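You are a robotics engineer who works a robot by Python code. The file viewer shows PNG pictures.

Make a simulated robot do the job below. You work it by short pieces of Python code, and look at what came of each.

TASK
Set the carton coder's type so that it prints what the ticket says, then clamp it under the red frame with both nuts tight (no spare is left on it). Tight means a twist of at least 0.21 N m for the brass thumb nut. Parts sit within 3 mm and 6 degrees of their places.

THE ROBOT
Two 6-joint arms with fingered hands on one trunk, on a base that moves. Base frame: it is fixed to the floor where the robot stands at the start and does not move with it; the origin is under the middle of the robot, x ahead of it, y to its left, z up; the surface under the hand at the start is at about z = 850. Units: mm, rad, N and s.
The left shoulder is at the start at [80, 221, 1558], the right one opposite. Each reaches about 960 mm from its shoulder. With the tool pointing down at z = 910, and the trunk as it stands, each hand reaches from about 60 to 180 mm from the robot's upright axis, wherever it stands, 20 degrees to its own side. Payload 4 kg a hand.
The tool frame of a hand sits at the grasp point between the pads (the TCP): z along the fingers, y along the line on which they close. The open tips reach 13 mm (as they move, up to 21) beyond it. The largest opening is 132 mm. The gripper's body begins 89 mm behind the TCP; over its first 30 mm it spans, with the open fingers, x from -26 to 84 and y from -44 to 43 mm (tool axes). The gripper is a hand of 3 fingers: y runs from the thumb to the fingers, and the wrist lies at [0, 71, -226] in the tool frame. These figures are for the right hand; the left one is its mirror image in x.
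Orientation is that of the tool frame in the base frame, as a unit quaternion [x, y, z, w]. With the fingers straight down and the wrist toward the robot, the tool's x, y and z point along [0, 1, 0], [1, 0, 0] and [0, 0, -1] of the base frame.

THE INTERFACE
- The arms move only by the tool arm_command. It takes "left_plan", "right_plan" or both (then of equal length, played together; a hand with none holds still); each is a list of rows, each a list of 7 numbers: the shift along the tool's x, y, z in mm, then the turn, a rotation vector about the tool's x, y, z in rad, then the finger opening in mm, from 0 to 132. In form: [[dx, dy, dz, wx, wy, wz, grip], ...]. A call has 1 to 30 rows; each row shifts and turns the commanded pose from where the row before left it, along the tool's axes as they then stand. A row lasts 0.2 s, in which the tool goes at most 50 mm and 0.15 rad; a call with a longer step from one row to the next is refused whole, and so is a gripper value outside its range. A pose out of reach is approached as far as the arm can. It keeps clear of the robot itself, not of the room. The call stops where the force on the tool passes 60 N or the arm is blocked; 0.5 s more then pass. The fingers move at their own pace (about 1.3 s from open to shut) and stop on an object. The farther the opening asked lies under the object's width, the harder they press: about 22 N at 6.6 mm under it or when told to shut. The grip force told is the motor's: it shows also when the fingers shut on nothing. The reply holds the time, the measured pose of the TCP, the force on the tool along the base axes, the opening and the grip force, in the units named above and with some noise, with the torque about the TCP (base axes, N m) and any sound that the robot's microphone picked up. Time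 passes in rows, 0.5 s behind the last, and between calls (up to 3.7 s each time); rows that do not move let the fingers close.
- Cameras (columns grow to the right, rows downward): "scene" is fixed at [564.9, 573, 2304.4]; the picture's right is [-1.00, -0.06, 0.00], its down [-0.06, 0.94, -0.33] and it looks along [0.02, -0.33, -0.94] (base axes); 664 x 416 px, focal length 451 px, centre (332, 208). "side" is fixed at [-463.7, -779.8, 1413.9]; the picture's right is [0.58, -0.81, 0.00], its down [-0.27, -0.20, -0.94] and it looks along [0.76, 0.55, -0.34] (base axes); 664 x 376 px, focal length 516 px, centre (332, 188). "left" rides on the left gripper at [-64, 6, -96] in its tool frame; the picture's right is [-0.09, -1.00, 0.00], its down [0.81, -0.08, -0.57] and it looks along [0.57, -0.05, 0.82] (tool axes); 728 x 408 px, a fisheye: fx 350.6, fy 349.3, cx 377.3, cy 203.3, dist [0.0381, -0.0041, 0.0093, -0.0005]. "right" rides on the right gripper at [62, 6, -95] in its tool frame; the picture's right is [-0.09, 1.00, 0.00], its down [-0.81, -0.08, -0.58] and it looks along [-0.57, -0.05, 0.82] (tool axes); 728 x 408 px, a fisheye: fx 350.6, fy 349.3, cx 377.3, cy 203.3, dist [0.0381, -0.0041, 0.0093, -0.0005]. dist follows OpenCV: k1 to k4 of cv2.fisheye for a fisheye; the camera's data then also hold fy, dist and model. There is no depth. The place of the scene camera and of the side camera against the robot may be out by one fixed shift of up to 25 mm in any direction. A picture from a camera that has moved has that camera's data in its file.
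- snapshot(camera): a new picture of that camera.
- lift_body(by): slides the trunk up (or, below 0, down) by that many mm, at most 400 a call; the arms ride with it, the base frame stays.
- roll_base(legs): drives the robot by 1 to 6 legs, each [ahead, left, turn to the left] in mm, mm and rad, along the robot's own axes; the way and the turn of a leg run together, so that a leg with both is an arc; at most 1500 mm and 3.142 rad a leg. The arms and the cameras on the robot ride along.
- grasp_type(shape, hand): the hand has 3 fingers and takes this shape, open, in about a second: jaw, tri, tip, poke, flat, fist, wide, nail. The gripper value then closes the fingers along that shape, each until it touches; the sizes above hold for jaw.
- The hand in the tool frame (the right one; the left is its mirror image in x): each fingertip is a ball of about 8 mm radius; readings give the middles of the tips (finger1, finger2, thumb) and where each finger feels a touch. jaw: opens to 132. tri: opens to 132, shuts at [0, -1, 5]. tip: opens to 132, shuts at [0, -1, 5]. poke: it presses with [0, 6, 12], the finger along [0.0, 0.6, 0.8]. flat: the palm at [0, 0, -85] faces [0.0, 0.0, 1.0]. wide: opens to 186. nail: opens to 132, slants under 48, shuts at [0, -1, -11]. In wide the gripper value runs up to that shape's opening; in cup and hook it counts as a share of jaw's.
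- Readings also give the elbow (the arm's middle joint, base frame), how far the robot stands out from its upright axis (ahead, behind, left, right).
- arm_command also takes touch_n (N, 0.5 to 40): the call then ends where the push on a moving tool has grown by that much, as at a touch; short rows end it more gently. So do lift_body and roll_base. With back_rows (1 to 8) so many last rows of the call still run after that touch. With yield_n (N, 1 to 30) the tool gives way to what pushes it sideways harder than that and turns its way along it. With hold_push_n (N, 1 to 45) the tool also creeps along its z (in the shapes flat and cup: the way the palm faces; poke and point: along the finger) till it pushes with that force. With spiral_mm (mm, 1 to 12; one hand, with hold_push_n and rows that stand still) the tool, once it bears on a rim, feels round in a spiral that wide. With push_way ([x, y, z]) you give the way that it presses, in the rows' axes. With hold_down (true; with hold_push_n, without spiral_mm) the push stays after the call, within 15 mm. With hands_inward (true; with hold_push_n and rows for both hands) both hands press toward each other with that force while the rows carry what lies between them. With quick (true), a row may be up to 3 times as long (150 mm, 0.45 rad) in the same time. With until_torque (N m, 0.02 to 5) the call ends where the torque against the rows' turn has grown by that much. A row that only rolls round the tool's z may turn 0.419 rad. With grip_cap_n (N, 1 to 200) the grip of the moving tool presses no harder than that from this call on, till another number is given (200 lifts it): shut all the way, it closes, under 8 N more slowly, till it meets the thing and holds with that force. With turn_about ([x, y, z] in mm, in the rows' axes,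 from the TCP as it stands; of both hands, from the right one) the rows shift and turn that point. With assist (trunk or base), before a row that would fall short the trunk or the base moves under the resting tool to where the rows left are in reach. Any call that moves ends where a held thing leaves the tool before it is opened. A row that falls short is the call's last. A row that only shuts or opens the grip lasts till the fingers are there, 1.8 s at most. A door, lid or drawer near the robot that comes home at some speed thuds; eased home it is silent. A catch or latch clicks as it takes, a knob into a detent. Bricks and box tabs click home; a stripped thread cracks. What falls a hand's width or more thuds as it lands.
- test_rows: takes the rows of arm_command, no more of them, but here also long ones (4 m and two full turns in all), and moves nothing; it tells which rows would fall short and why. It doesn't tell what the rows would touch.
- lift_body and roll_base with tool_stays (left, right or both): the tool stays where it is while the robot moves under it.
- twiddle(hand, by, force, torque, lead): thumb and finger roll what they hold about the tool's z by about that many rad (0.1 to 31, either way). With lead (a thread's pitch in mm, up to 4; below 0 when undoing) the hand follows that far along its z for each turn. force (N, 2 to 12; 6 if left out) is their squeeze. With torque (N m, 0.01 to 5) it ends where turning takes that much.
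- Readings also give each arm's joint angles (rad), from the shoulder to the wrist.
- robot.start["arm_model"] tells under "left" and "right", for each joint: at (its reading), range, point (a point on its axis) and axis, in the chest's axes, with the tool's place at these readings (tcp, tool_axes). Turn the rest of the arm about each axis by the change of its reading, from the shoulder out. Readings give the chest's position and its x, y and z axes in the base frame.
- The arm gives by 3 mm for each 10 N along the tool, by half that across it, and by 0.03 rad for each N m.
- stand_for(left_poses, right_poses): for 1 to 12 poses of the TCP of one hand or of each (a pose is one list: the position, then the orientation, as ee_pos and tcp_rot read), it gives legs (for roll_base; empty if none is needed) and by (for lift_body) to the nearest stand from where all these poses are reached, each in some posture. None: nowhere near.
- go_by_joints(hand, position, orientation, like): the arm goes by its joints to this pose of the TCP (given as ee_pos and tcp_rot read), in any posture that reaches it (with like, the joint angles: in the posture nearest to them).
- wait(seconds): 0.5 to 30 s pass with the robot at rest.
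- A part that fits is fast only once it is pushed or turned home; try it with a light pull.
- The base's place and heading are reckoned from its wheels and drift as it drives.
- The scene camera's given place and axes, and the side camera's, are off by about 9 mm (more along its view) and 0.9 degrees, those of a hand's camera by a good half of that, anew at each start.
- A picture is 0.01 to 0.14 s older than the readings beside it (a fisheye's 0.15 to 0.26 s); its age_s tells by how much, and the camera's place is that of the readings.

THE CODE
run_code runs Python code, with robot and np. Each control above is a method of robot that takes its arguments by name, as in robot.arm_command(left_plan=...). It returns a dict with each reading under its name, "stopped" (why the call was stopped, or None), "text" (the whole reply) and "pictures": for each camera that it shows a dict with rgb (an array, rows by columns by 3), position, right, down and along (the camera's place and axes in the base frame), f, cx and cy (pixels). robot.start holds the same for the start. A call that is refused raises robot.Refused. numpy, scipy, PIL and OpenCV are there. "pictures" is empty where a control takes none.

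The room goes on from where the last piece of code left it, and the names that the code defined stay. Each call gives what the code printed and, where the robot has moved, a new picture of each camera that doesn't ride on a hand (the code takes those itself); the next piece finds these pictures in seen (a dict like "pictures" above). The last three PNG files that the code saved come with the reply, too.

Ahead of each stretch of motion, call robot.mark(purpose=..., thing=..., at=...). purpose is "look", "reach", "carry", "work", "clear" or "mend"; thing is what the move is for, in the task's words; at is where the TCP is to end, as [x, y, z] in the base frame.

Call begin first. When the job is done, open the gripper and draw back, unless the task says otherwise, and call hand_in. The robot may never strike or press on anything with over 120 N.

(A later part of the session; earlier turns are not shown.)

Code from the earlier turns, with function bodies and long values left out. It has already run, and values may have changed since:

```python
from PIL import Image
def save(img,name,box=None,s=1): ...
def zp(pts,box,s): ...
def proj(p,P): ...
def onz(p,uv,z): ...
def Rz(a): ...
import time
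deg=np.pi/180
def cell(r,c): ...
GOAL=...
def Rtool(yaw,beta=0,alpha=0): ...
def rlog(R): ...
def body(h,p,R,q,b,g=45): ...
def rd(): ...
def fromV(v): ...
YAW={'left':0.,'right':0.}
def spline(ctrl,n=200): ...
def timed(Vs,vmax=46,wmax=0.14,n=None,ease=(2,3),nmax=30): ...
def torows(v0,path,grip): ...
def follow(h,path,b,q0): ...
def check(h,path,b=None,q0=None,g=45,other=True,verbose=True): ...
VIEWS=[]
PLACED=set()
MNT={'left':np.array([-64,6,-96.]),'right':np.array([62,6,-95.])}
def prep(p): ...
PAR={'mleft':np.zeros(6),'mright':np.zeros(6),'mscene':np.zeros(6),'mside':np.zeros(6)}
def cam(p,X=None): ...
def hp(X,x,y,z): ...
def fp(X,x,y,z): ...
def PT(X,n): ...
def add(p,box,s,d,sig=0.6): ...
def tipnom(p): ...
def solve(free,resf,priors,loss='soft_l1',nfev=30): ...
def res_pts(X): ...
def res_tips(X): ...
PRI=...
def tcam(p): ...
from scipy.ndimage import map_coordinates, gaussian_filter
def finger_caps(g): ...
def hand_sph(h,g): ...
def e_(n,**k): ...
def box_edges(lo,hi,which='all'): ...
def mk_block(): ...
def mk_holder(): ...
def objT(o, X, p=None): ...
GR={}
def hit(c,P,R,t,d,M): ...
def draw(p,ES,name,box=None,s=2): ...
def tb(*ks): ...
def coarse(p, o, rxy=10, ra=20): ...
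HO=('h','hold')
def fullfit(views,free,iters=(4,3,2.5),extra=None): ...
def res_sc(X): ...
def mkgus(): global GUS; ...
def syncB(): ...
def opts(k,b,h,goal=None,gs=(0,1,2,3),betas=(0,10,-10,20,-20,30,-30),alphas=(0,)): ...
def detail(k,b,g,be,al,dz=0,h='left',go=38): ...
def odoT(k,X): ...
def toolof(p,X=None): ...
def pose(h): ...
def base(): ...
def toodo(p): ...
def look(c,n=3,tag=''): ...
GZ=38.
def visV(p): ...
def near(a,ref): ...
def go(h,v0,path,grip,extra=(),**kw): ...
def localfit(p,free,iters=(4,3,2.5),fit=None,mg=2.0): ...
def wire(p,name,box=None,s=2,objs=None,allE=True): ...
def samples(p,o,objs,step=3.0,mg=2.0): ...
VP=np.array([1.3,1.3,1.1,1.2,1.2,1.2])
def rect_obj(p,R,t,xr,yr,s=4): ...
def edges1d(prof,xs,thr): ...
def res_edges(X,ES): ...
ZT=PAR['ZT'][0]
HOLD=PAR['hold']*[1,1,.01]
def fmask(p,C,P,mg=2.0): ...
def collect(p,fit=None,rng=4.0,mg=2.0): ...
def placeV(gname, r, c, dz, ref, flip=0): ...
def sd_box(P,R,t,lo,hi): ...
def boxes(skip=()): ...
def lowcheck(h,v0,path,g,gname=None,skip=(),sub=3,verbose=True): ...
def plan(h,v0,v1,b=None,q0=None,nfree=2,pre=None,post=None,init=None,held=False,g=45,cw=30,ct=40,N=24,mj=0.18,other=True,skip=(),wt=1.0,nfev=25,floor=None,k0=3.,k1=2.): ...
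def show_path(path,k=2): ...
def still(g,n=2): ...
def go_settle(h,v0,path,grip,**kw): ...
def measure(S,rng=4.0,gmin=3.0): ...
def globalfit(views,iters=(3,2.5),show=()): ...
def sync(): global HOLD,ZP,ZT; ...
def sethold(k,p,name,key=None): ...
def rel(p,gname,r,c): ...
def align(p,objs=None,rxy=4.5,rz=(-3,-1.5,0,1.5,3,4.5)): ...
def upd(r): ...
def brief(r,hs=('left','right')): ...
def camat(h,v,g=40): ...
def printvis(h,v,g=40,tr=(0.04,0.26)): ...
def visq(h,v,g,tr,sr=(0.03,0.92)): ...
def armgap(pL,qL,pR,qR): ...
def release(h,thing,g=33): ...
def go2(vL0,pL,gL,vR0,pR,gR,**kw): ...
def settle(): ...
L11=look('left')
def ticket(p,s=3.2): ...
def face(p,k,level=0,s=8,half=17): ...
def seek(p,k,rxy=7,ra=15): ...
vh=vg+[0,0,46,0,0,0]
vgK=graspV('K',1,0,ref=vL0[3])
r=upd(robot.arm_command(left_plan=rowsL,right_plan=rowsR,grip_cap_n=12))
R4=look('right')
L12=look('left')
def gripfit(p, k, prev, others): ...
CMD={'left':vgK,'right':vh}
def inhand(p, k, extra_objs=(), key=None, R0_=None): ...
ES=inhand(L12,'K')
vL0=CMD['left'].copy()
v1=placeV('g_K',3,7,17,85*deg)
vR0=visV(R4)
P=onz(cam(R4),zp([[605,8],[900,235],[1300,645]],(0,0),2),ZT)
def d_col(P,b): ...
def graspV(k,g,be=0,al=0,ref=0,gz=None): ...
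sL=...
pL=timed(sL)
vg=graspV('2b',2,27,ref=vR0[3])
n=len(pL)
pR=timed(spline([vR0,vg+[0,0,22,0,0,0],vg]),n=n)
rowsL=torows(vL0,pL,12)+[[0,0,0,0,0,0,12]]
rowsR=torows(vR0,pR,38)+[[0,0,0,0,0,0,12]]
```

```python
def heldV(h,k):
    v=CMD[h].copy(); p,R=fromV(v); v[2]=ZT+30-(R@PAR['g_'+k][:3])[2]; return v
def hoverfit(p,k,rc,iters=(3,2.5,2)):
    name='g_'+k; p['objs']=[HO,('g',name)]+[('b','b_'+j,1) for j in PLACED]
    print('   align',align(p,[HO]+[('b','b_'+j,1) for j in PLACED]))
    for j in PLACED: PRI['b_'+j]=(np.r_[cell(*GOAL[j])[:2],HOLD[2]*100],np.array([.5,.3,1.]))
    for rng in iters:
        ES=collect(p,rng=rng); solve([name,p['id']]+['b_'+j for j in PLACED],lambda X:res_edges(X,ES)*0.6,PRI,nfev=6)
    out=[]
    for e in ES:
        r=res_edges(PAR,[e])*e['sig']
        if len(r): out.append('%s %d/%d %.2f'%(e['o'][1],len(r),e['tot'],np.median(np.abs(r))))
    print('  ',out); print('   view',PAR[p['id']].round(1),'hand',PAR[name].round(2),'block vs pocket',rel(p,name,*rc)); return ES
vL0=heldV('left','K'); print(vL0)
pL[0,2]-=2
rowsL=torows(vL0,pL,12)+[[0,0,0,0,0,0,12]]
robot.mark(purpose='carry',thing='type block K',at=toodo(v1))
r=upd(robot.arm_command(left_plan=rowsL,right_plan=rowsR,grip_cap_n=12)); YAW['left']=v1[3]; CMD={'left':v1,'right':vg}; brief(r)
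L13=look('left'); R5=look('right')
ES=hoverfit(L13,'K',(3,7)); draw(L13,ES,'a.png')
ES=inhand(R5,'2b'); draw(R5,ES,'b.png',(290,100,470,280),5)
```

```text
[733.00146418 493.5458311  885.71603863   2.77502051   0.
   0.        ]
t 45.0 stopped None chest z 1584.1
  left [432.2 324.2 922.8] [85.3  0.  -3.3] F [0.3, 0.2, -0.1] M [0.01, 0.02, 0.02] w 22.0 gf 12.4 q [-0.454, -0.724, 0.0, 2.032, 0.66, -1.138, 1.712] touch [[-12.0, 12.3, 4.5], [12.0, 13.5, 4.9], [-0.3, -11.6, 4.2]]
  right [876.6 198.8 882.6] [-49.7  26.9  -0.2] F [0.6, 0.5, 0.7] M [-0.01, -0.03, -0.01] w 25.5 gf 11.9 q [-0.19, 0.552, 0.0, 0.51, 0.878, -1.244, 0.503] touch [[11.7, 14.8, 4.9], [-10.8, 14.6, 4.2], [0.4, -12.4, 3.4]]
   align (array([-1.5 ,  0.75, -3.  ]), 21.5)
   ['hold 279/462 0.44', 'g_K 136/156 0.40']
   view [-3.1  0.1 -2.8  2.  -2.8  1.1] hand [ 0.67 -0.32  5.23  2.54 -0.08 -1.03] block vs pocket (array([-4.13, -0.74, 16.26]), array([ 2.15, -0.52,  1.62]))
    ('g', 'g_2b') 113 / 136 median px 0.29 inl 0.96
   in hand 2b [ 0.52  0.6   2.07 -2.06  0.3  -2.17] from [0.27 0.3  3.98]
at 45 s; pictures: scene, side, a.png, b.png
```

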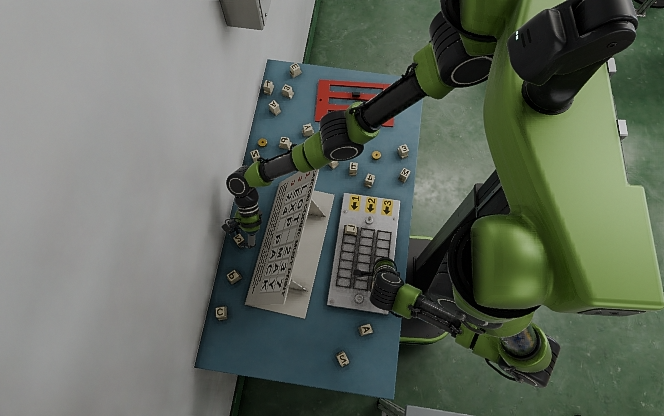

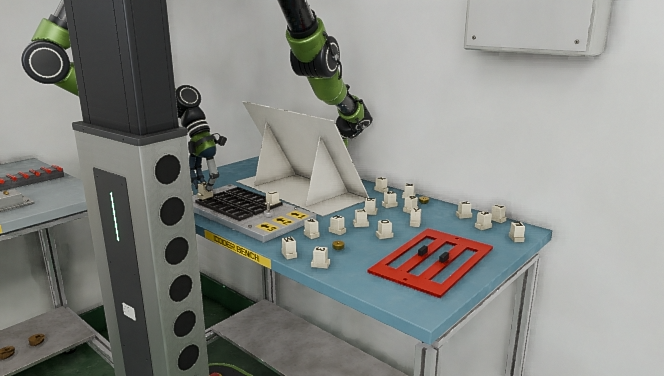

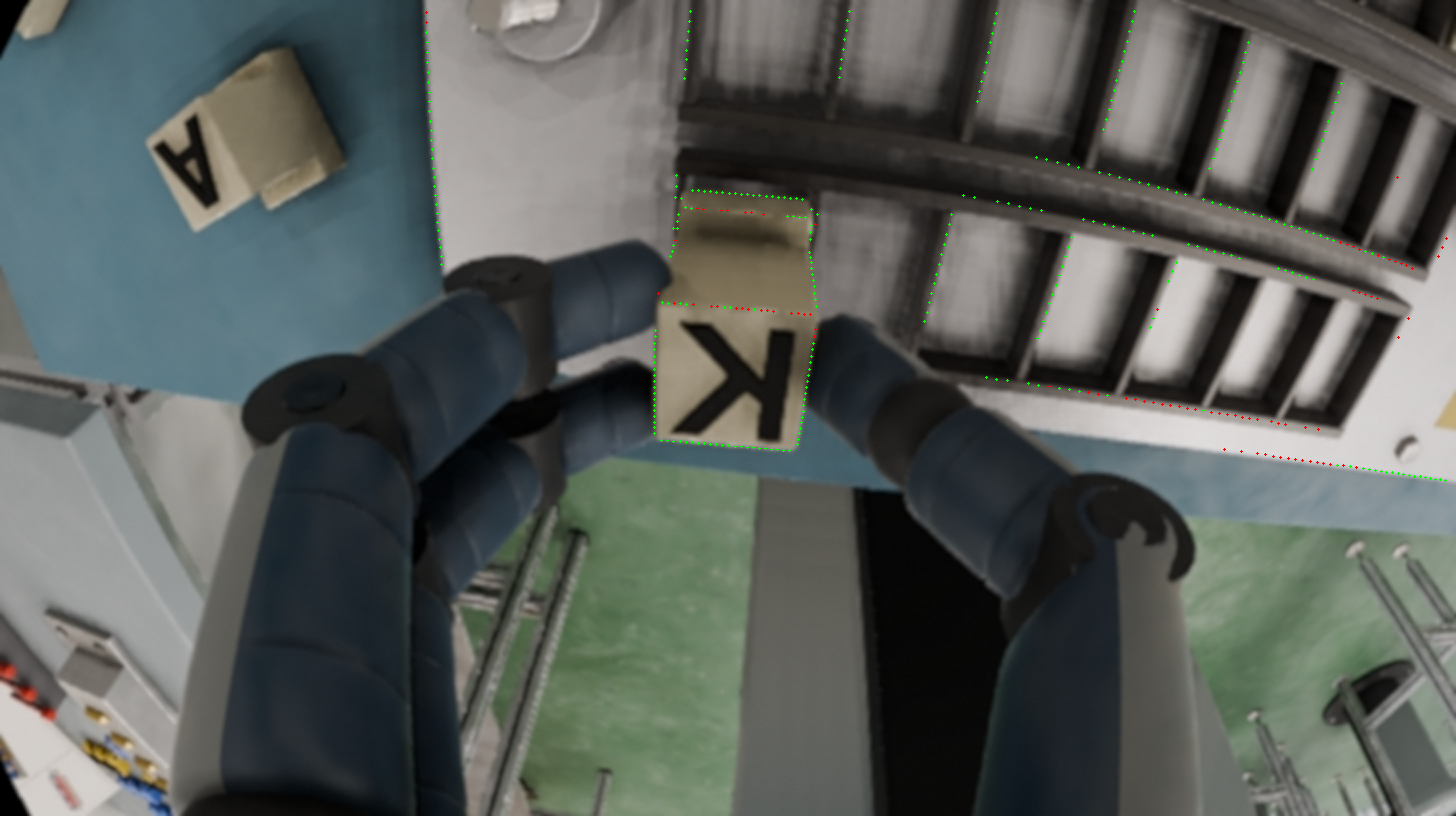

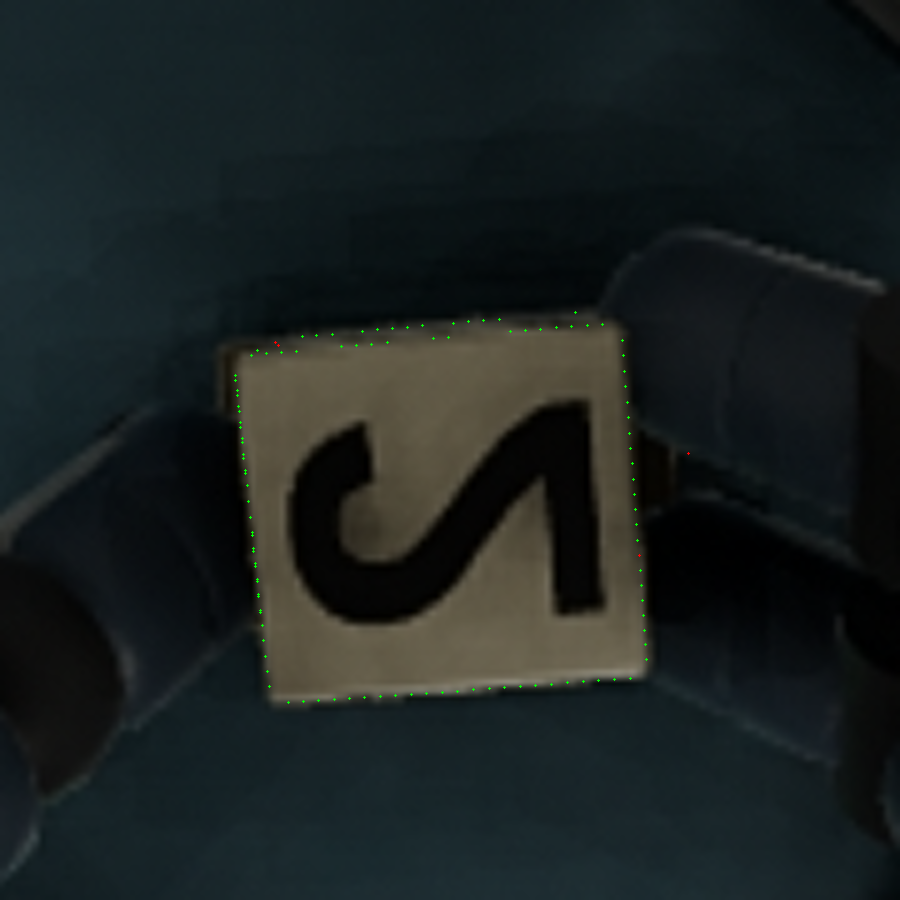

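```python
def align(p,objs=None,n=2500,seed=0,sig=(1.8,1.8,1.8,1.5,1.5,2.0)):
    if 'r1' not in p: p['r1']=gaussian_filter(p['f32'][...,0]*.7+p['f32'][...,1]*.3,1.0); p['y1']=gaussian_filter((p['f32'][...,0]+p['f32'][...,1])/2-p['f32'][...,2],1.0)
    P=[];N=[];K=[]
    for o in objs or p['objs']:
        if o[0]=='g': continue
        S=samples(p,o,p['objs'],mg=4,step=4.5)
        if S is None or not len(S['uv']): continue
        k=S['pol']!=0; R,t,d,_=objT(o,PAR,p); P.append((S['M'][k]@d)@R.T+t); N.append(S['n'][k]*S['pol'][k][:,None]); K.append(S['K'][k])
    P=np.vstack(P);N=np.vstack(N);K=np.concatenate(K); C=cam(p); t,_=toolof(p); Wt=np.where(K=='w',.5,1); isb=K=='b'; sig=np.array(sig); e0=PAR[p['id']].copy()
    def score(D,w):
        Q=P[None]-D[:,None,:3]-np.cross(D[:,None,3:]/300,(P-t)[None]); uv=proj(C,Q); s=np.zeros(uv.shape[:2])
        for im,m,k in ((p['r1'],~isb,1),(p['y1'],isb,1.5)):
            v=lambda u:map_coordinates(im,[u[...,1],u[...,0]],order=1,mode='nearest')
            if m.any(): s[:,m]=k*(v(uv[:,m]+w*N[m])-v(uv[:,m]-w*N[m]))
        return (np.clip(s,-8,35)*Wt).mean(1)-0.12*(((D+e0)/sig)**2).sum(1)
    g=np.random.default_rng(seed); D=g.normal(size=(n,6))*sig-e0; s=score(D,2.5)
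    for w,k in ((2.0,.35),(1.5,.2),(1.2,.1)):
        top_=D[np.argsort(-s)[:12]]; D=np.repeat(top_,50,0)+g.normal(size=(600,6))*sig*k; s=score(D,w)
    j=s.argmax(); PAR[p['id']]=e0+D[j]; return PAR[p['id']].round(1),round(float(s[j]),1)
def hoverfit(p,k,rc,iters=(2.5,2,2),table=()):
    name='g_'+k; st_=[('b','b_'+j,1) for j in PLACED]+tb(*table); p['objs']=[HO,('g',name)]+st_
    print('   align',align(p,[HO]+st_))
    for j in PLACED: PRI['b_'+j]=(np.r_[cell(*GOAL[j])[:2],HOLD[2]*100],np.array([.5,.3,1.]))
    for j in table: PRI['b_'+j]=(PAR['b_'+j].copy(),np.array([1,1,2.]))
    for rng in iters:
        ES=collect(p,rng=rng,fit=[HO]+st_)+collect(p,rng=rng+1,fit=[('g',name)]); solve([name,p['id']]+['b_'+j for j in list(PLACED)+list(table)],lambda X:res_edges(X,ES)*0.6,PRI,nfev=6)
    out=[]
    for e in ES:
        r=res_edges(PAR,[e])*e['sig']
        if len(r): out.append('%s %d/%d %.2f'%(e['o'][1],len(r),e['tot'],np.median(np.abs(r))))
    print('  ',out); print('   view',PAR[p['id']].round(1),'hand',PAR[name].round(2),'block vs pocket',rel(p,name,*rc)); return ES
PAR[L13['id']]=np.zeros(6)
t0=time.time(); ES=hoverfit(L13,'K',(3,7),table=('A2',)); print(time.time()-t0,visV(L13)-CMD['left']); wire(L13,'a.png')
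```

```text
Traceback (most recent call last):
  File "code63", line 34, in <module>
    t0=time.time(); ES=hoverfit(L13,'K',(3,7),table=('A2',)); print(time.time()-t0,visV(L13)-CMD['left']); wire(L13,'a.png')
                       ~~~~~~~~^^^^^^^^^^^^^^^^^^^^^^^^^^^^^
  File "code63", line 23, in hoverfit
    print('   align',align(p,[HO]+st_))
                     ~~~~~^^^^^^^^^^^^
  File "code63", line 17, in align
    g=np.random.default_rng(seed); D=g.normal(size=(n,6))*sig-e0; s=score(D,2.5)
                                                                    ~~~~~^^^^^^^
  File "code63", line 13, in score
    for im,m,k in ((p['r1'],~isb,1),(p['y1'],isb,1.5)):
                                     ~^^^^^^
KeyError: 'y1'
at 45 s; pictures: none, as the robot has not moved
```

```python
for p in VIEWS: p.pop('r1',None)
t0=time.time(); ES=hoverfit(L13,'K',(3,7),table=('A2',)); print(time.time()-t0,visV(L13)-CMD['left']); wire(L13,'a.png')
```

```text
align (array([ 0.8,  0.1, -1.8,  0.4, -0.2, -0.8]), 16.9)
   ['hold 293/464 0.45', 'b_A2 127/135 0.37', 'g_K 147/157 0.45']
   view [ 1.7  0.5 -2.  -0.5  2.1 -0.1] hand [ 0.74 -0.33  5.31  2.   -0.09 -0.36] block vs pocket (array([ 0.07, -0.13, 17.  ]), array([1.89, 0.38, 0.98]))
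2.2644710540771484 [ 0.3763551  -0.13599344  0.16992755  0.00859347  0.00743274  0.00260799]
at 45 s; pictures: a.png
```

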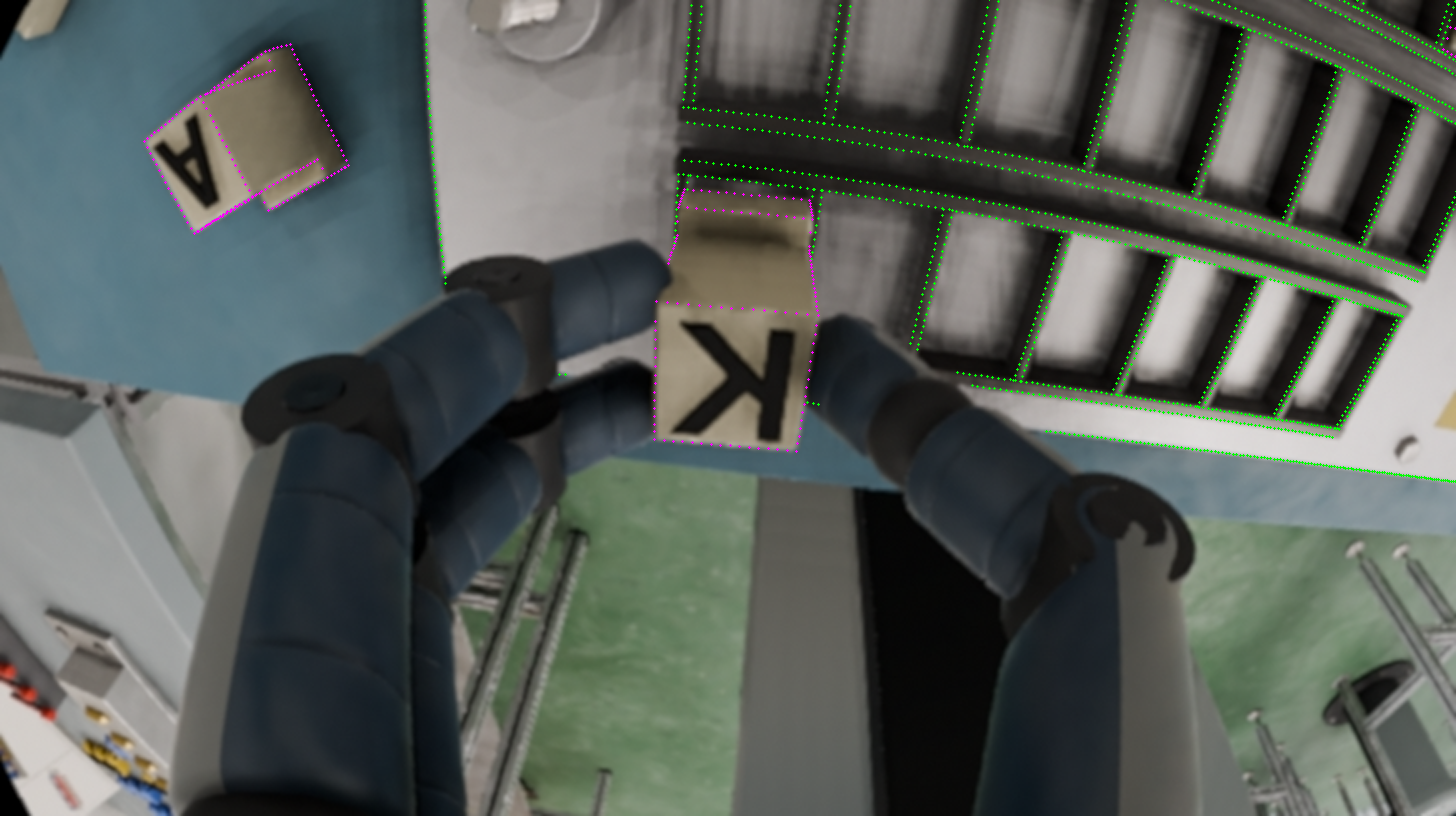

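```python
def prior_cmd(p,v=None,s=1.0):
    v=CMD[p['cam']] if v is None else v; PAR[p['id']]=np.zeros(6); t,R=toolof(p); tc,Rc=fromV(v)
    PAR[p['id']]=np.r_[tc-t,rlog(Rc@R.T)*300]; PRI[p['id']]=(PAR[p['id']].copy(),np.array([1,1,1,1.3,1.3,1.5])*s)
def insert(h,p,k,rc,touch=5,flip=0):
    v0=visV(p); va=placeV('g_'+k,*rc,14,v0[3],flip); print('   correction',(va-v0)[:3].round(2),((va-v0)[3:]/deg).round(2))
    big=np.linalg.norm((va-v0)[:2])>1.2 or np.abs((va-v0)[3:]).max()>1*deg
    path=np.array(([va+[0,0,min(1.5,max(v0[2]-va[2],0)),0,0,0]] if big else [])+[va]+[va-[0,0,z,0,0,0] for z in (2.5,5.5,9.5,12.5,14.5,15.5)])
    robot.mark(purpose='carry',thing='type block '+k[0],at=toodo(va-[0,0,14,0,0,0]))
    r=go(h,v0,path,12,touch_n=touch); brief(r,[h]); v=va-[0,0,14,0,0,0]; CMD[h]=v
    p2=look(h); prior_cmd(p2,np.r_[v[:2],pose(h)[0][2],v[3:]],1.5); p2['objs']=[HO,('g','g_'+k)]+[('b','b_'+j,1) for j in PLACED]
    st_=[o for o in p2['objs'] if o[0]!='g']
    for rng in (3.5,2.5,2): ES=collect(p2,rng=rng,fit=st_); solve([p2['id']],lambda X:res_edges(X,ES)*0.6,PRI,nfev=6)
    print('   after: z reading over seat',round(pose(h)[0][2]-v[2],1),'block vs pocket',rel(p2,'g_'+k,*rc),'px',np.median(np.abs(res_edges(PAR,ES))).round(2)); return p2
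L14=insert('left',L13,'K',(3,7)); wire(L14,'a.png',(260,40,500,260),4)
```

```text
correction [-0.19  1.3  -2.98] [-0.99 -0.37  1.89]
t 47.3 stopped stopped in row 8 (left hand): the force on the tool changed by as much as was asked; the commanded pose now lies on the row's line, as far along as the tool got chest z 1584.1
  left [432.2 325.5 907. ] [84.2 -0.3 -1.5] F [0.2, 0.4, 1.4] M [-0.02, 0.0, 0.0] w 22.0 gf 12.2 q [-0.375, -0.71, 0.0, 1.97, 0.712, -1.155, 1.583] touch [[-12.1, 13.2, 5.4], [12.3, 12.6, 3.8], [-0.4, -11.8, 4.4]]
   after: z reading over seat 3.2 block vs pocket (array([ 0.09, -0.06,  0.75]), array([ 0.05,  0.18, -0.13])) px 0.49
at 47 s; pictures: scene, side, a.png
```

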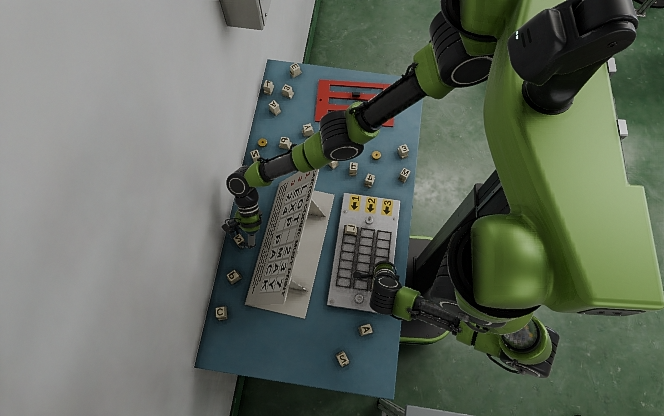

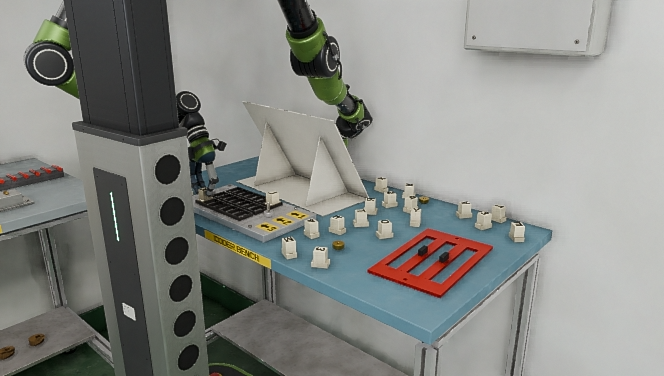

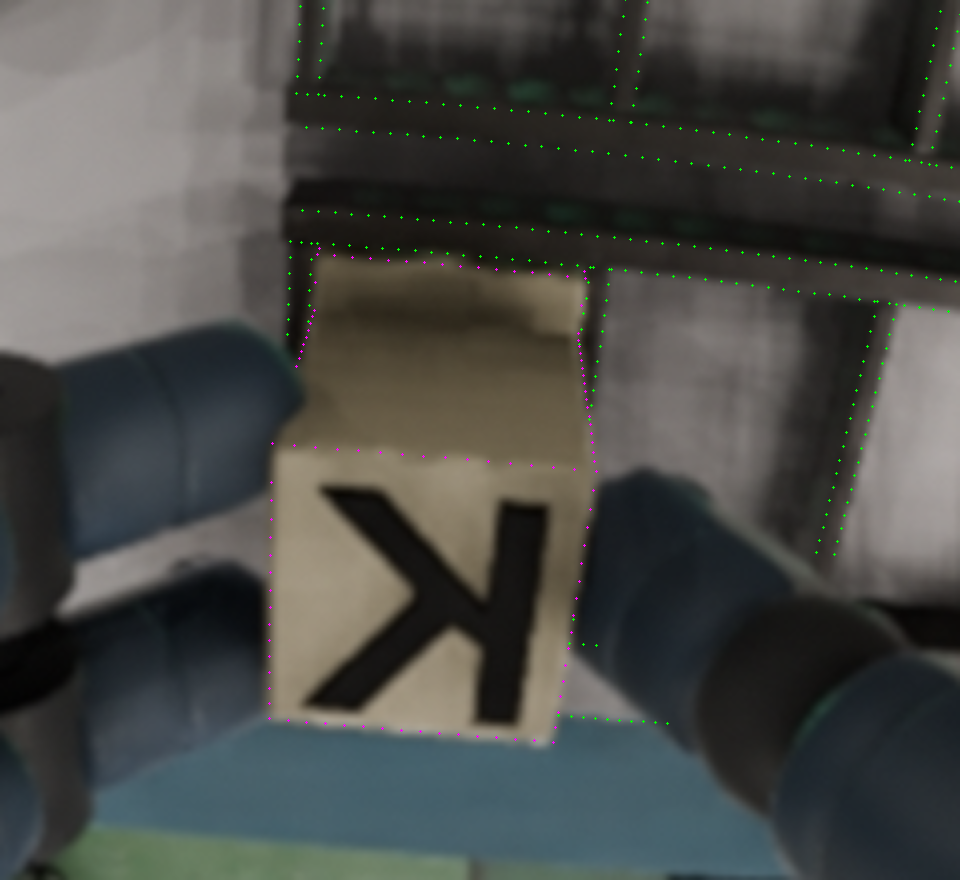

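```python
def placed(k):
    PLACED.add(k); PAR['b_'+k]=np.r_[cell(*GOAL[k])[:2],HOLD[2]*100]; syncB()
placed('K'); b=base()
print(opts('C',b,'left',gs=(0,2),betas=range(-35,36,5),alphas=(0,-4,4))[:4])
for be,al in ((10,0),(12,0),(10,-4),(15,0)): print(be,al,detail('C',b,2,be,al,0,'left',38),detail('C',b,2,be,al,46,'left',38))
def plen(s): return len(timed(s))
vR0=heldV('right','2b'); vR1=placeV('g_2b',1,5,17,175*deg); print(vR0,vR1)
cands=[]
for init in ([[830,60,1000,-20*deg,.3,-.1],[740,-130,980,30*deg,.1,-.3],[540,-110,980,90*deg,.1,-.1],[510,130,975,150*deg,.3,0]],[[820,190,1060,-45*deg,.3,0],[740,170,1190,0,.2,-.6],[600,170,1190,70*deg,.2,-.6],[510,230,1040,150*deg,.3,0]]):
    s=plan('right',vR0,vR1,pre=[-5,-5,65],post=[0,0,45],held=True,g=27,init=init,other=False,ct=40,cw=30,N=30,nfev=18); p_=timed(s,wmax=.145); check('right',p_,g=27,other=False); show_path(p_,3); cands.append(s)
```

```text
[(14, 2, 0, 15, 0, 0.22, 0.31, 17, 15, 94), (14, 2, 0, 10, -4, 0.17, 0.36, 17, 25, 97), (11, 2, 0, 15, -4, 0.32, 0.32, 18, 14, 105), (8, 2, 0, 15, 4, 0.06, 0.31, 17, 17, 84)]
10 0 (np.float64(0.33), array([-0.13,  0.68,  0.  ,  0.37, -0.75, -1.27, -0.85]), 13, 38, 26, 35, 54) (np.float64(0.53), array([-0.13,  0.52,  0.  ,  0.81, -0.71, -1.47, -1.04]), 16, 38, 42, 46, 54)
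12 0 (np.float64(0.45), array([-0.14,  0.61,  0.  ,  0.48, -0.76, -1.29, -0.86]), 17, 12, 22, 35, 54) (np.float64(0.54), array([-0.14,  0.49,  0.  ,  0.85, -0.72, -1.47, -1.02]), 17, 12, 37, 46, 54)
10 -4 (np.float64(0.5), array([-0.11,  0.6 ,  0.  ,  0.53, -0.68, -1.27, -0.95]), 18, 12, 25, 35, 54) (np.float64(0.56), array([-0.11,  0.49,  0.  ,  0.87, -0.65, -1.45, -1.09]), 18, 12, 39, 46, 54)
15 0 (np.float64(0.55), array([-0.15,  0.55,  0.  ,  0.58, -0.77, -1.29, -0.84]), 18, 9, 16, 35, 54) (np.float64(0.56), array([-0.15,  0.45,  0.  ,  0.9 , -0.74, -1.45, -0.99]), 18, 9, 32, 45, 54)
[ 8.78111169e+02  1.98841954e+02  8.82148015e+02 -8.67179322e-01
  4.71238898e-01  0.00000000e+00] [5.33463169e+02 2.60980612e+02 9.17104378e+02 3.02228544e+00
 4.67927648e-01 3.16095828e-02]
right rows 33 joint margins [0.6  0.61 0.32 2.01 0.17 1.05] max dq [0.2  0.11 0.2  0.12 0.12 0.25] 
  clear wall/ticket/column/table/other [ 19.  23.  46.  29. 999.] at [ 0  0 19  0  0] q end [-1.27  0.09  0.    1.3  -0.8  -1.66 -1.91]
[[877, 198, 897, -49, 27, 0], [863, 199, 958, -31, 15, -11], [851, 179, 976, -10, 5, -22], [840, 105, 982, 13, 0, -30], [804, -8, 982, 37, 1, -29], [721, -71, 987, 61, 0, -24], [623, -77, 997, 84, -1, -17], [550, -35, 1010, 108, 0, -10], [522, 49, 1015, 131, 5, -5], [522, 153, 1000, 153, 14, -1], [532, 249, 948, 171, 25, 1], [533, 261, 917, 173, 27, 2]]
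right rows 35 joint margins [0.6  0.96 0.2  2.01 0.17 1.07] max dq [0.06 0.07 0.2  0.11 0.12 0.14] 
  clear wall/ticket/column/table/other [ 19.  23.  82.  29. 999.] at [ 0  0 34  0  0] q end [-1.27  0.09  0.    1.3  -0.8  -1.66 -1.91]
[[877, 199, 897, -49, 27, 0], [863, 236, 976, -31, 16, -11], [851, 273, 1016, -10, 6, -24], [837, 288, 1052, 11, 0, -36], [805, 285, 1098, 32, -6, -46], [747, 280, 1155, 54, -14, -51], [674, 277, 1194, 78, -20, -51], [600, 274, 1159, 104, -19, -42], [553, 271, 1069, 126, -10, -28], [533, 268, 1001, 144, 3, -15], [529, 264, 966, 161, 16, -5], [533, 261, 929, 173, 26, 2], [533, 261, 917, 173, 27, 2]]
at 47 s; pictures: none, as the robot has not moved
```

```python
sR=cands[0]; iS=int(np.argmin(np.abs(sR[:,3]-95*deg))); sRa,sRb=sR[:iS+1],sR[iS:]
vL0=CMD['left'].copy(); vL0[2]+=0.7; vgC=graspV('C',2,12,-2,ref=-80*deg); vhC=vgC+[0,0,46,0,0,0]
sL=plan('left',vL0,vhC,pre=[0,0,70],post=[0,10,45],g=38,init=[[500,430,975,45*deg,0,-.1],[680,540,975,-10*deg,0,-.3],[840,520,985,-60*deg,.1,-.15]],other=False,ct=42,cw=30,N=28)
n=max(len(timed(sL,wmax=.145)),len(timed(sRa,wmax=.145))); pL=timed(sL,n=n); pR=timed(sRa,n=n)
qL,cl=check('left',pL,g=38,other=False); lowcheck('left',vL0,pL,34); show_path(pL)
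qR,cl=check('right',pR,g=27,other=False); lowcheck('right',vR0,pR,27,'g_2b',skip=('2b',)); print('gap',armgap(pL,qL,pR,qR)); print(cl[:8,:2].round().T)
gL=np.r_[33,33,33,np.full(n-3,38)]
print(robot.test_rows(left_plan=torows(vL0,pL,gL),right_plan=torows(vR0,pR,12))['text'][:300])
```

```text
left rows 25 joint margins [1.52 0.42 0.43 2.16 0.18 1.41] max dq [0.08 0.08 0.12 0.08 0.15 0.2 ] 
  clear wall/ticket/column/table/other [ 19.  36.  50.  56. 999.] at [24 24 11  0  0] q end [-0.12  0.47  0.    0.88 -0.69 -1.45 -1.05]
  near: {('hand', 'K'): (4.8, 0.0)}
[[432, 326, 920, 84, 0, -1], [454, 347, 955, 73, 0, -6], [485, 373, 954, 58, 1, -12], [519, 399, 948, 43, 1, -17], [556, 423, 945, 28, 1, -21], [597, 446, 945, 13, 2, -24], [642, 469, 947, -3, 2, -26], [688, 491, 950, -19, 3, -25], [736, 509, 952, -35, 3, -21], [786, 515, 956, -50, 4, -16], [843, 495, 964, -65, 7, -10], [897, 446, 958, -77, 11, -3], [907, 428, 932, -79, 12, -2]]
right rows 25 joint margins [1.51 0.76 0.44 2.01 0.17 1.16] max dq [0.09 0.08 0.19 0.1  0.11 0.22] 
  clear wall/ticket/column/table/other [ 19.  23.  44.  27. 999.] at [ 0  0 24  0  0] q end [ 0.13 -0.39  0.    2.13 -0.45 -1.61 -1.84]
  near: {}
gap 217.0
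[[19. 21. 24. 26. 29. 34. 39. 43.]
 [23. 25. 33. 39. 43. 45. 45. 44.]]
every row is in reach
left fingertips at the last pose, as now bent (base frame): [[897.0, 399.0, 932.0], [920.0, 404.0, 938.0], [902.0, 437.0, 935.0]]
right fingertips at the last pose, as now bent (base frame): [[564.0, -48.0, 1004.0], [588.0, -46.0, 1005.0], [580.0, -85.0, 998.0]]
at 47 s; pictures: scene, side
```

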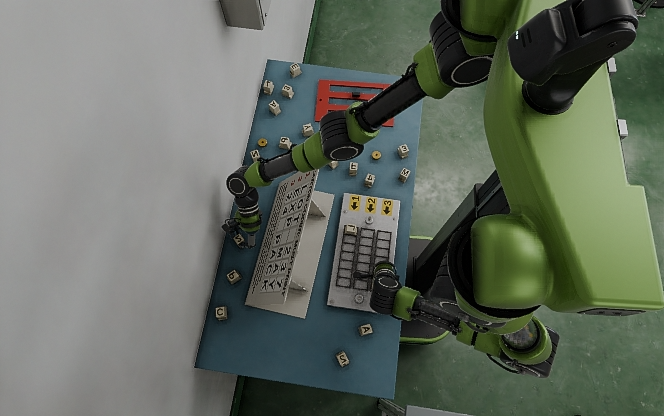

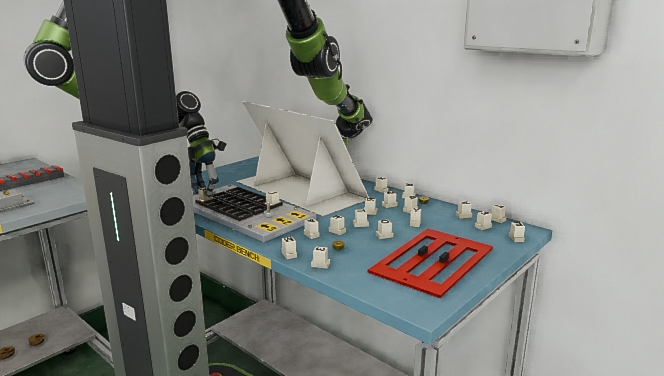

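```python
def lifted(s,up=(7,20)):
    # the same path, but its first millimetres go straight up
    i=int(np.argmax(s[:,2]-s[0,2]>up[-1]+2)); v0=s[0]; head=np.array([v0+[0,0,u,0,0,0] for u in up]); rest=s[i:].copy()
    d=rest[0]-head[-1]; d[2]=0; w=np.clip(1-np.arange(len(rest))/25,0,1)[:,None]; rest=rest-d*w
    return head,np.vstack([head[-1],rest])
def tpath(s,n=None,lift=False,**kw):
    kw.setdefault('wmax',.145)
    if not lift: return timed(s,n=n,**kw)
    hd,rest=lifted(s); return np.vstack([hd,timed(rest,n=None if n is None else n-len(hd),ease=(1,3),**kw)])
n=max(len(tpath(sL,lift=True)),len(tpath(sRa))); pL=tpath(sL,n,True); pR=tpath(sRa,n); print(n); show_path(pL[:5],1); lowcheck('left',vL0,pL,33)
r=release('left','type block K')
robot.mark(purpose='carry',thing='type block 2',at=toodo(pR[-1]))
r=go2(vL0,pL,np.r_[33,33,33,np.full(n-3,38)],vR0,pR,12); brief(r); settle(); CMD={'left':pL[-1],'right':pR[-1]}
L15=look('left'); R6=look('right'); prior_cmd(L15,s=1.3); prior_cmd(R6,s=1.3)
L15['objs']=tb('C','P2'); seek(L15,'C',5,10)
ES,sd=localfit(L15,['b_C',L15['id']]); print((visV(L15)-CMD['left']).round(2),PAR['b_C']); draw(L15,ES,'a.png',None,1.5)
save(R6['rgb'],'b.png',None,2)
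```

```text
26
[[431, 326, 911, 84, 0, -1], [431, 326, 924, 84, 0, -1], [437, 331, 943, 82, 0, -2], [451, 344, 955, 74, 0, -5], [467, 358, 957, 67, 0, -8]]
  near: {('hand', 'K'): (4.3, 0.0)}
t 54.7 stopped None chest z 1584.0
  left [907.2 425.  939.1] [-78.9  12.6  -1.8] F [-0.5, 0.3, -0.4] M [0.0, 0.01, -0.02] w 39.0 gf 0.1 q [-0.133, 0.461, 0.0, 0.92, -0.7, -1.463, -1.052] touch None
  right [ 580.7  -62.2 1005.4] [ 95.6  -0.8 -13.2] F [0.2, -0.3, -0.3] M [-0.01, 0.01, 0.01] w 23.6 gf 12.2 q [0.119, -0.4, 0.0, 2.133, -0.456, -1.606, -1.833] touch [[11.6, 13.2, 5.2], [-11.1, 12.1, 4.9], [0.2, -15.2, 3.5]]
   C score 0.73 shift [-5.   3.8  0. ]
    ('b', 'b_C', 0) 137 / 137 median px 0.21 inl 0.96
    ('b', 'b_P2', 0) 49 / 76 median px 0.37 inl 0.96
[-2.01  1.52  4.73 -0.    0.    0.01] [903.88286283 433.87947968 176.05134215]
at 55 s; pictures: scene, side, a.png, b.png
```

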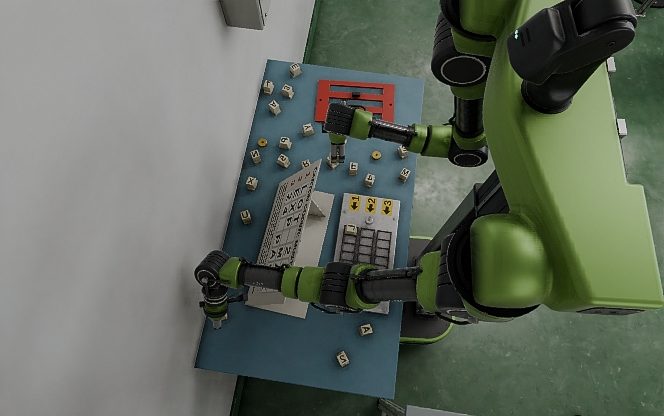

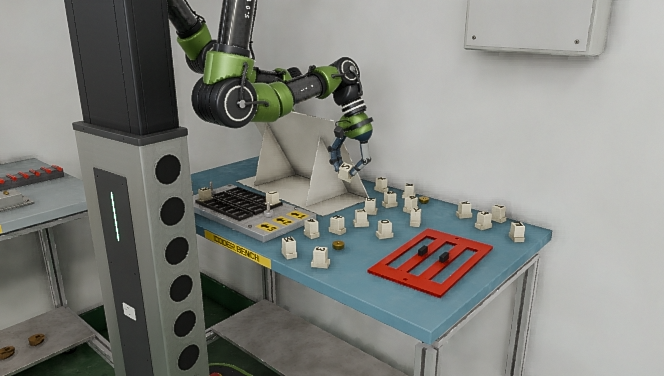

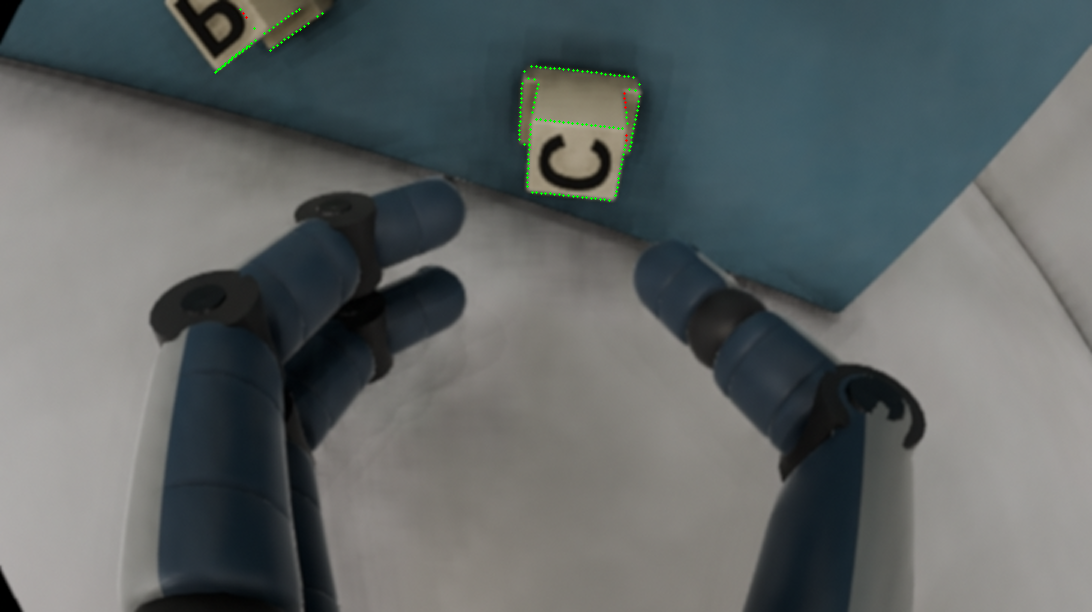

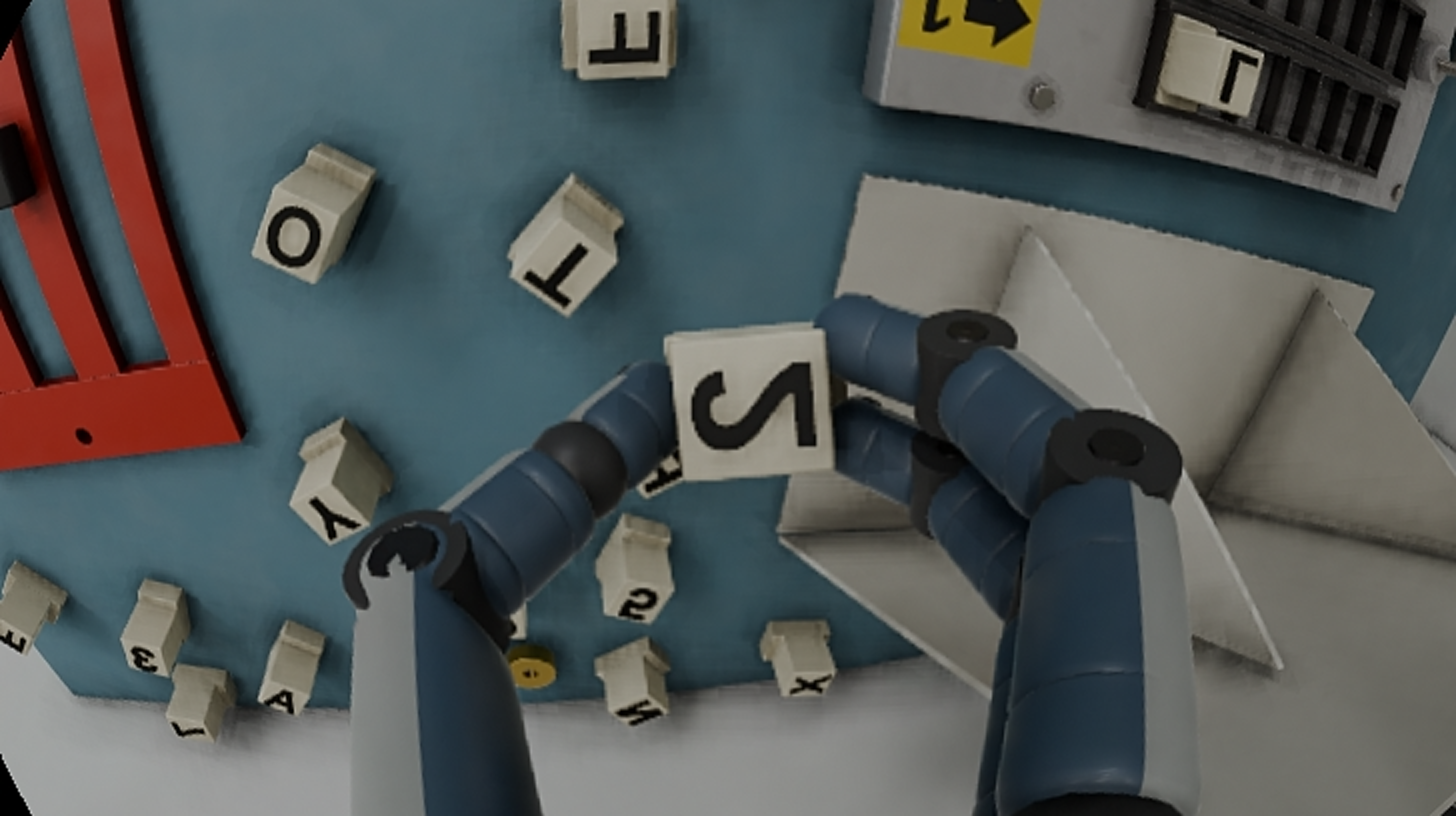

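```python
def refit_hand(p,k,s=(1,2.5,1,4,1,3)):
    name='g_'+k; o=('g',name); p['objs']=[o]; PRI[name]=(PAR[name].copy(),np.array(s,float)); q=PAR[name].copy()
    ES,sd=localfit(p,[name],fit=[o],iters=(9,5,3,2.5)); print('   in hand',PAR[name].round(2),'was',q.round(2),'sd',sd[name].round(2))
    PRI[name]=(PAR[name].copy(),np.array([.5,.7,.3,2,.25,1.5])); return ES
ES=refit_hand(R6,'2b'); wire(R6,'a.png',(300,130,460,270),6)
vR0=CMD['right']; vR1=placeV('g_2b',1,5,17,175*deg); sRb2=sRb+(vR1-sRb[-1])*np.linspace(0,1,len(sRb))[:,None]
pR=tpath(sRb2); n=len(pR); qR,_=check('right',pR,g=27); lowcheck('right',vR0,pR,27,'g_2b',skip=('2b',)); print(vR1[:3],vR1[3:]/deg)
vL0=visV(L15); vgC=graspV('C',2,12,-2,ref=vL0[3]); pL=timed(spline([vL0,vgC+[0,0,24,0,0,0],vgC]),n=n); check('left',pL,g=38,other=False); lowcheck('left',vL0,pL,38); print(vgC-vL0)
P=onz(cam(L15),zp([[100,80],[560,213],[830,312]],(0,0),1.5),ZT); print('wall',P[:,0]-915-0.0933*P[:,1])
print(robot.test_rows(left_plan=torows(vL0,pL,38),right_plan=torows(vR0,pR,12))['text'][:150])
```

```text
('g', 'g_2b') 105 / 135 median px 0.26 inl 0.91
   in hand [ 1.19 -0.28  1.57 -1.13  1.91 -1.58] was [ 0.52  0.6   2.07 -2.06  0.3  -2.17] sd [0.26 0.07 0.34 0.5  0.36 0.53]
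right rows 14 joint margins [0.6  0.6  0.32 2.07 0.18 1.05] max dq [0.2  0.1  0.17 0.04 0.07 0.05] 
  clear wall/ticket/column/table/other [282.  41.  45.  48.   7.] at [ 0  4  0 13 10] q end [-1.26  0.09  0.    1.32 -0.79 -1.65 -1.91]
  near: {('load', 'walls'): (6.0, 14.0)}
[532.65779916 261.4192967  916.36257792] [173.55081269  25.89604279   1.09443767]
left rows 14 joint margins [1.74 1.6  0.6  2.14 0.54 1.94] max dq [0.01 0.01 0.03 0.   0.02 0.01] 
  clear wall/ticket/column/table/other [ 21.  16. 161.  21. 999.] at [ 0 13  0 13  0] q end [-0.11  0.53  0.    0.63 -0.72 -1.29 -0.94]
  near: {('hand', 'C'): (5.3, 14.0)}
[-2.56312404e+00  4.44158504e+00 -5.07310371e+01 -7.80888247e-03
 -2.40382633e-03 -6.50687656e-03]
wall [-3.32790269 -3.30574398 -3.47258653]
every row is in reach
left fingertips at the last pose, as now bent (base frame): [[897.0, 395.0, 882.0], [920.0, 399.0, 887.0], [898.0, 451.0, 883.0]
at 55 s; pictures: scene, side, a.png
```

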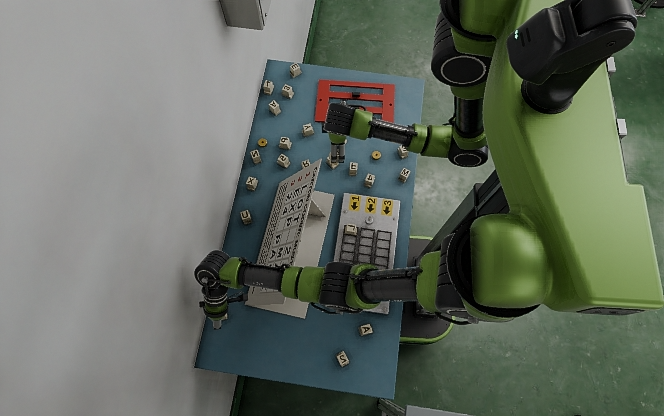

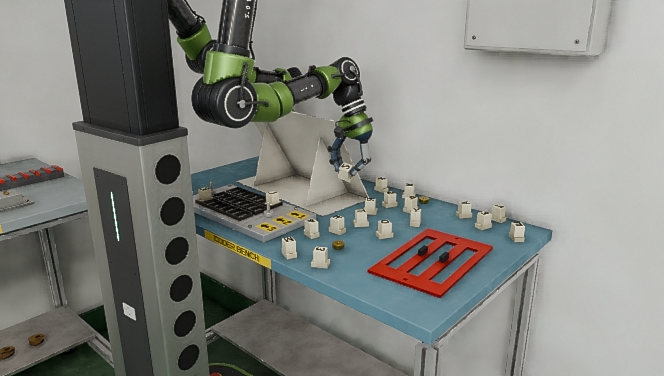

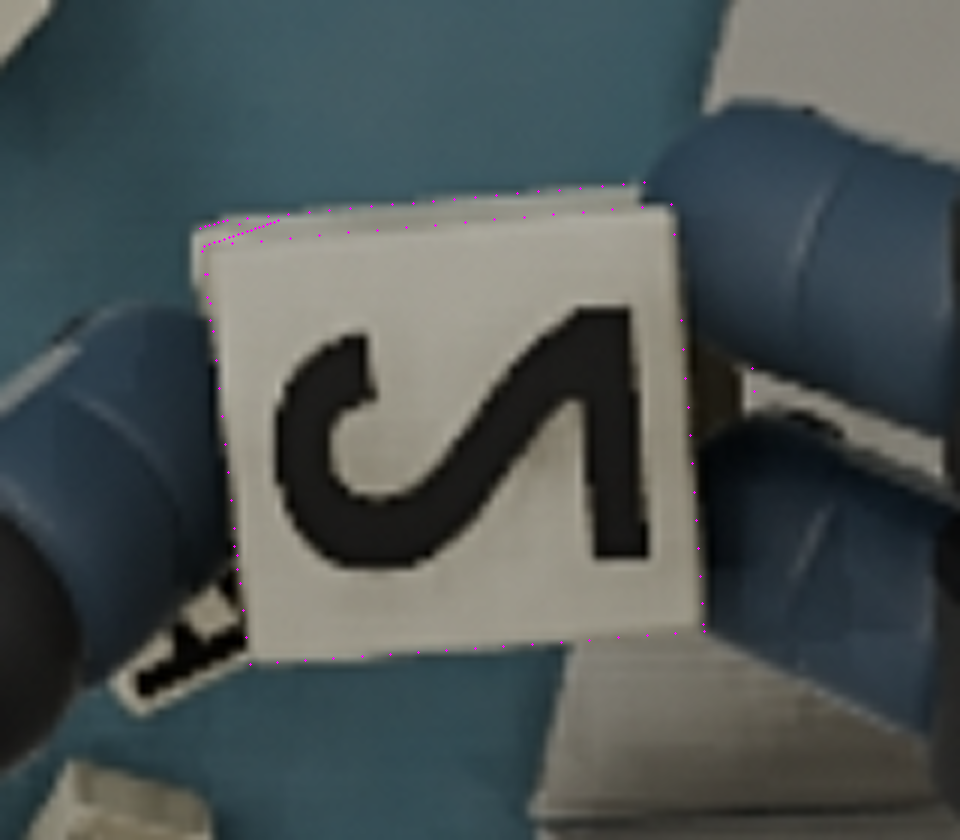

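```python
qL=follow('left',pL,base(),rd()['left_joint angles'])
for i in (0,6,10,13):
    P,r_=body('left',*fromV(pL[i]),qL[i],base(),40); Q,s_=body('right',*fromV(pR[i]),qR[i],base(),27); D=np.linalg.norm(P[:,None]-Q[None],axis=2)-r_[:,None]-s_[None]; a,c=np.unravel_index(D.argmin(),D.shape); print(i,D.min().round(),a,P[a].round(),c,Q[c].round())
print(rd()['left_elbow'],rd()['right_elbow'])
def fmask(p,C,P,mg=2.0):
    if p['cam'] not in MNT: return np.zeros(len(P),bool)
    t,R=toolof(p); S=finger_caps(p['open']).copy(); tp=p['tips']
    if mg<0 and 'none'!=p['id']:
        S[:36,1]+=(tp[:2,1].mean()-S[0,1]); S[36:,1]+=tp[2,1]-S[36,1]
    Q=S[:,:3]@R.T+t-C['position']; D=P-C['position']; L=np.linalg.norm(D,axis=1); D=D/L[:,None]
    s=D@Q.T; d2=(Q*Q).sum(1)[None]-s*s
    if mg<0:
        rr=S[:,3]-1.2; return ((d2<rr**2)&(s-np.sqrt(np.maximum(rr**2-d2,0))<L[:,None]-1)).any(1)
    return ((d2<(S[:,3]+mg)**2)&(s<L[:,None]+S[:,3])).any(1)
def collect(p,fit=None,rng=4.0,mg=2.0):
    out=[]
    for o in (fit or p['objs']):
        S=samples(p,o,p['objs'],mg=-1 if o[0]=='g' else mg,step=1.5 if o[0]=='g' else 3.0)
        if S is not None and len(S['uv'])>5:
            e=measure(S,rng)
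            if o[0]=='g': e['sig']=e['sig']*np.where((e['M']@PAR['bdim'])[:,2]<15,1.0,1.5)
            out.append(e)
    return out
ES=refit_hand(R6,'2b'); draw(R6,ES,'a.png',(300,130,460,270),6)
```

```text
0 301.0 49 [ 543.  380. 1261.] 38 [ 572.  -23. 1232.]
6 131.0 49 [ 551.  381. 1266.] 38 [ 486.  158. 1229.]
10 25.0 49 [ 562.  380. 1274.] 37 [ 490.  316. 1189.]
13 67.0 49 [ 568.  379. 1278.] 37 [ 483.  364. 1130.]
[541.5, 392.7, 1265.4] [228.0, -7.0, 1224.0]
    ('g', 'g_2b') 203 / 271 median px 0.29 inl 0.88
   in hand [ 1.4  -0.29  1.33 -0.75  1.8  -1.49] was [ 1.19 -0.28  1.57 -1.13  1.91 -1.58] sd [0.27 0.07 0.35 0.41 0.34 0.45]
at 55 s; pictures: a.png
```

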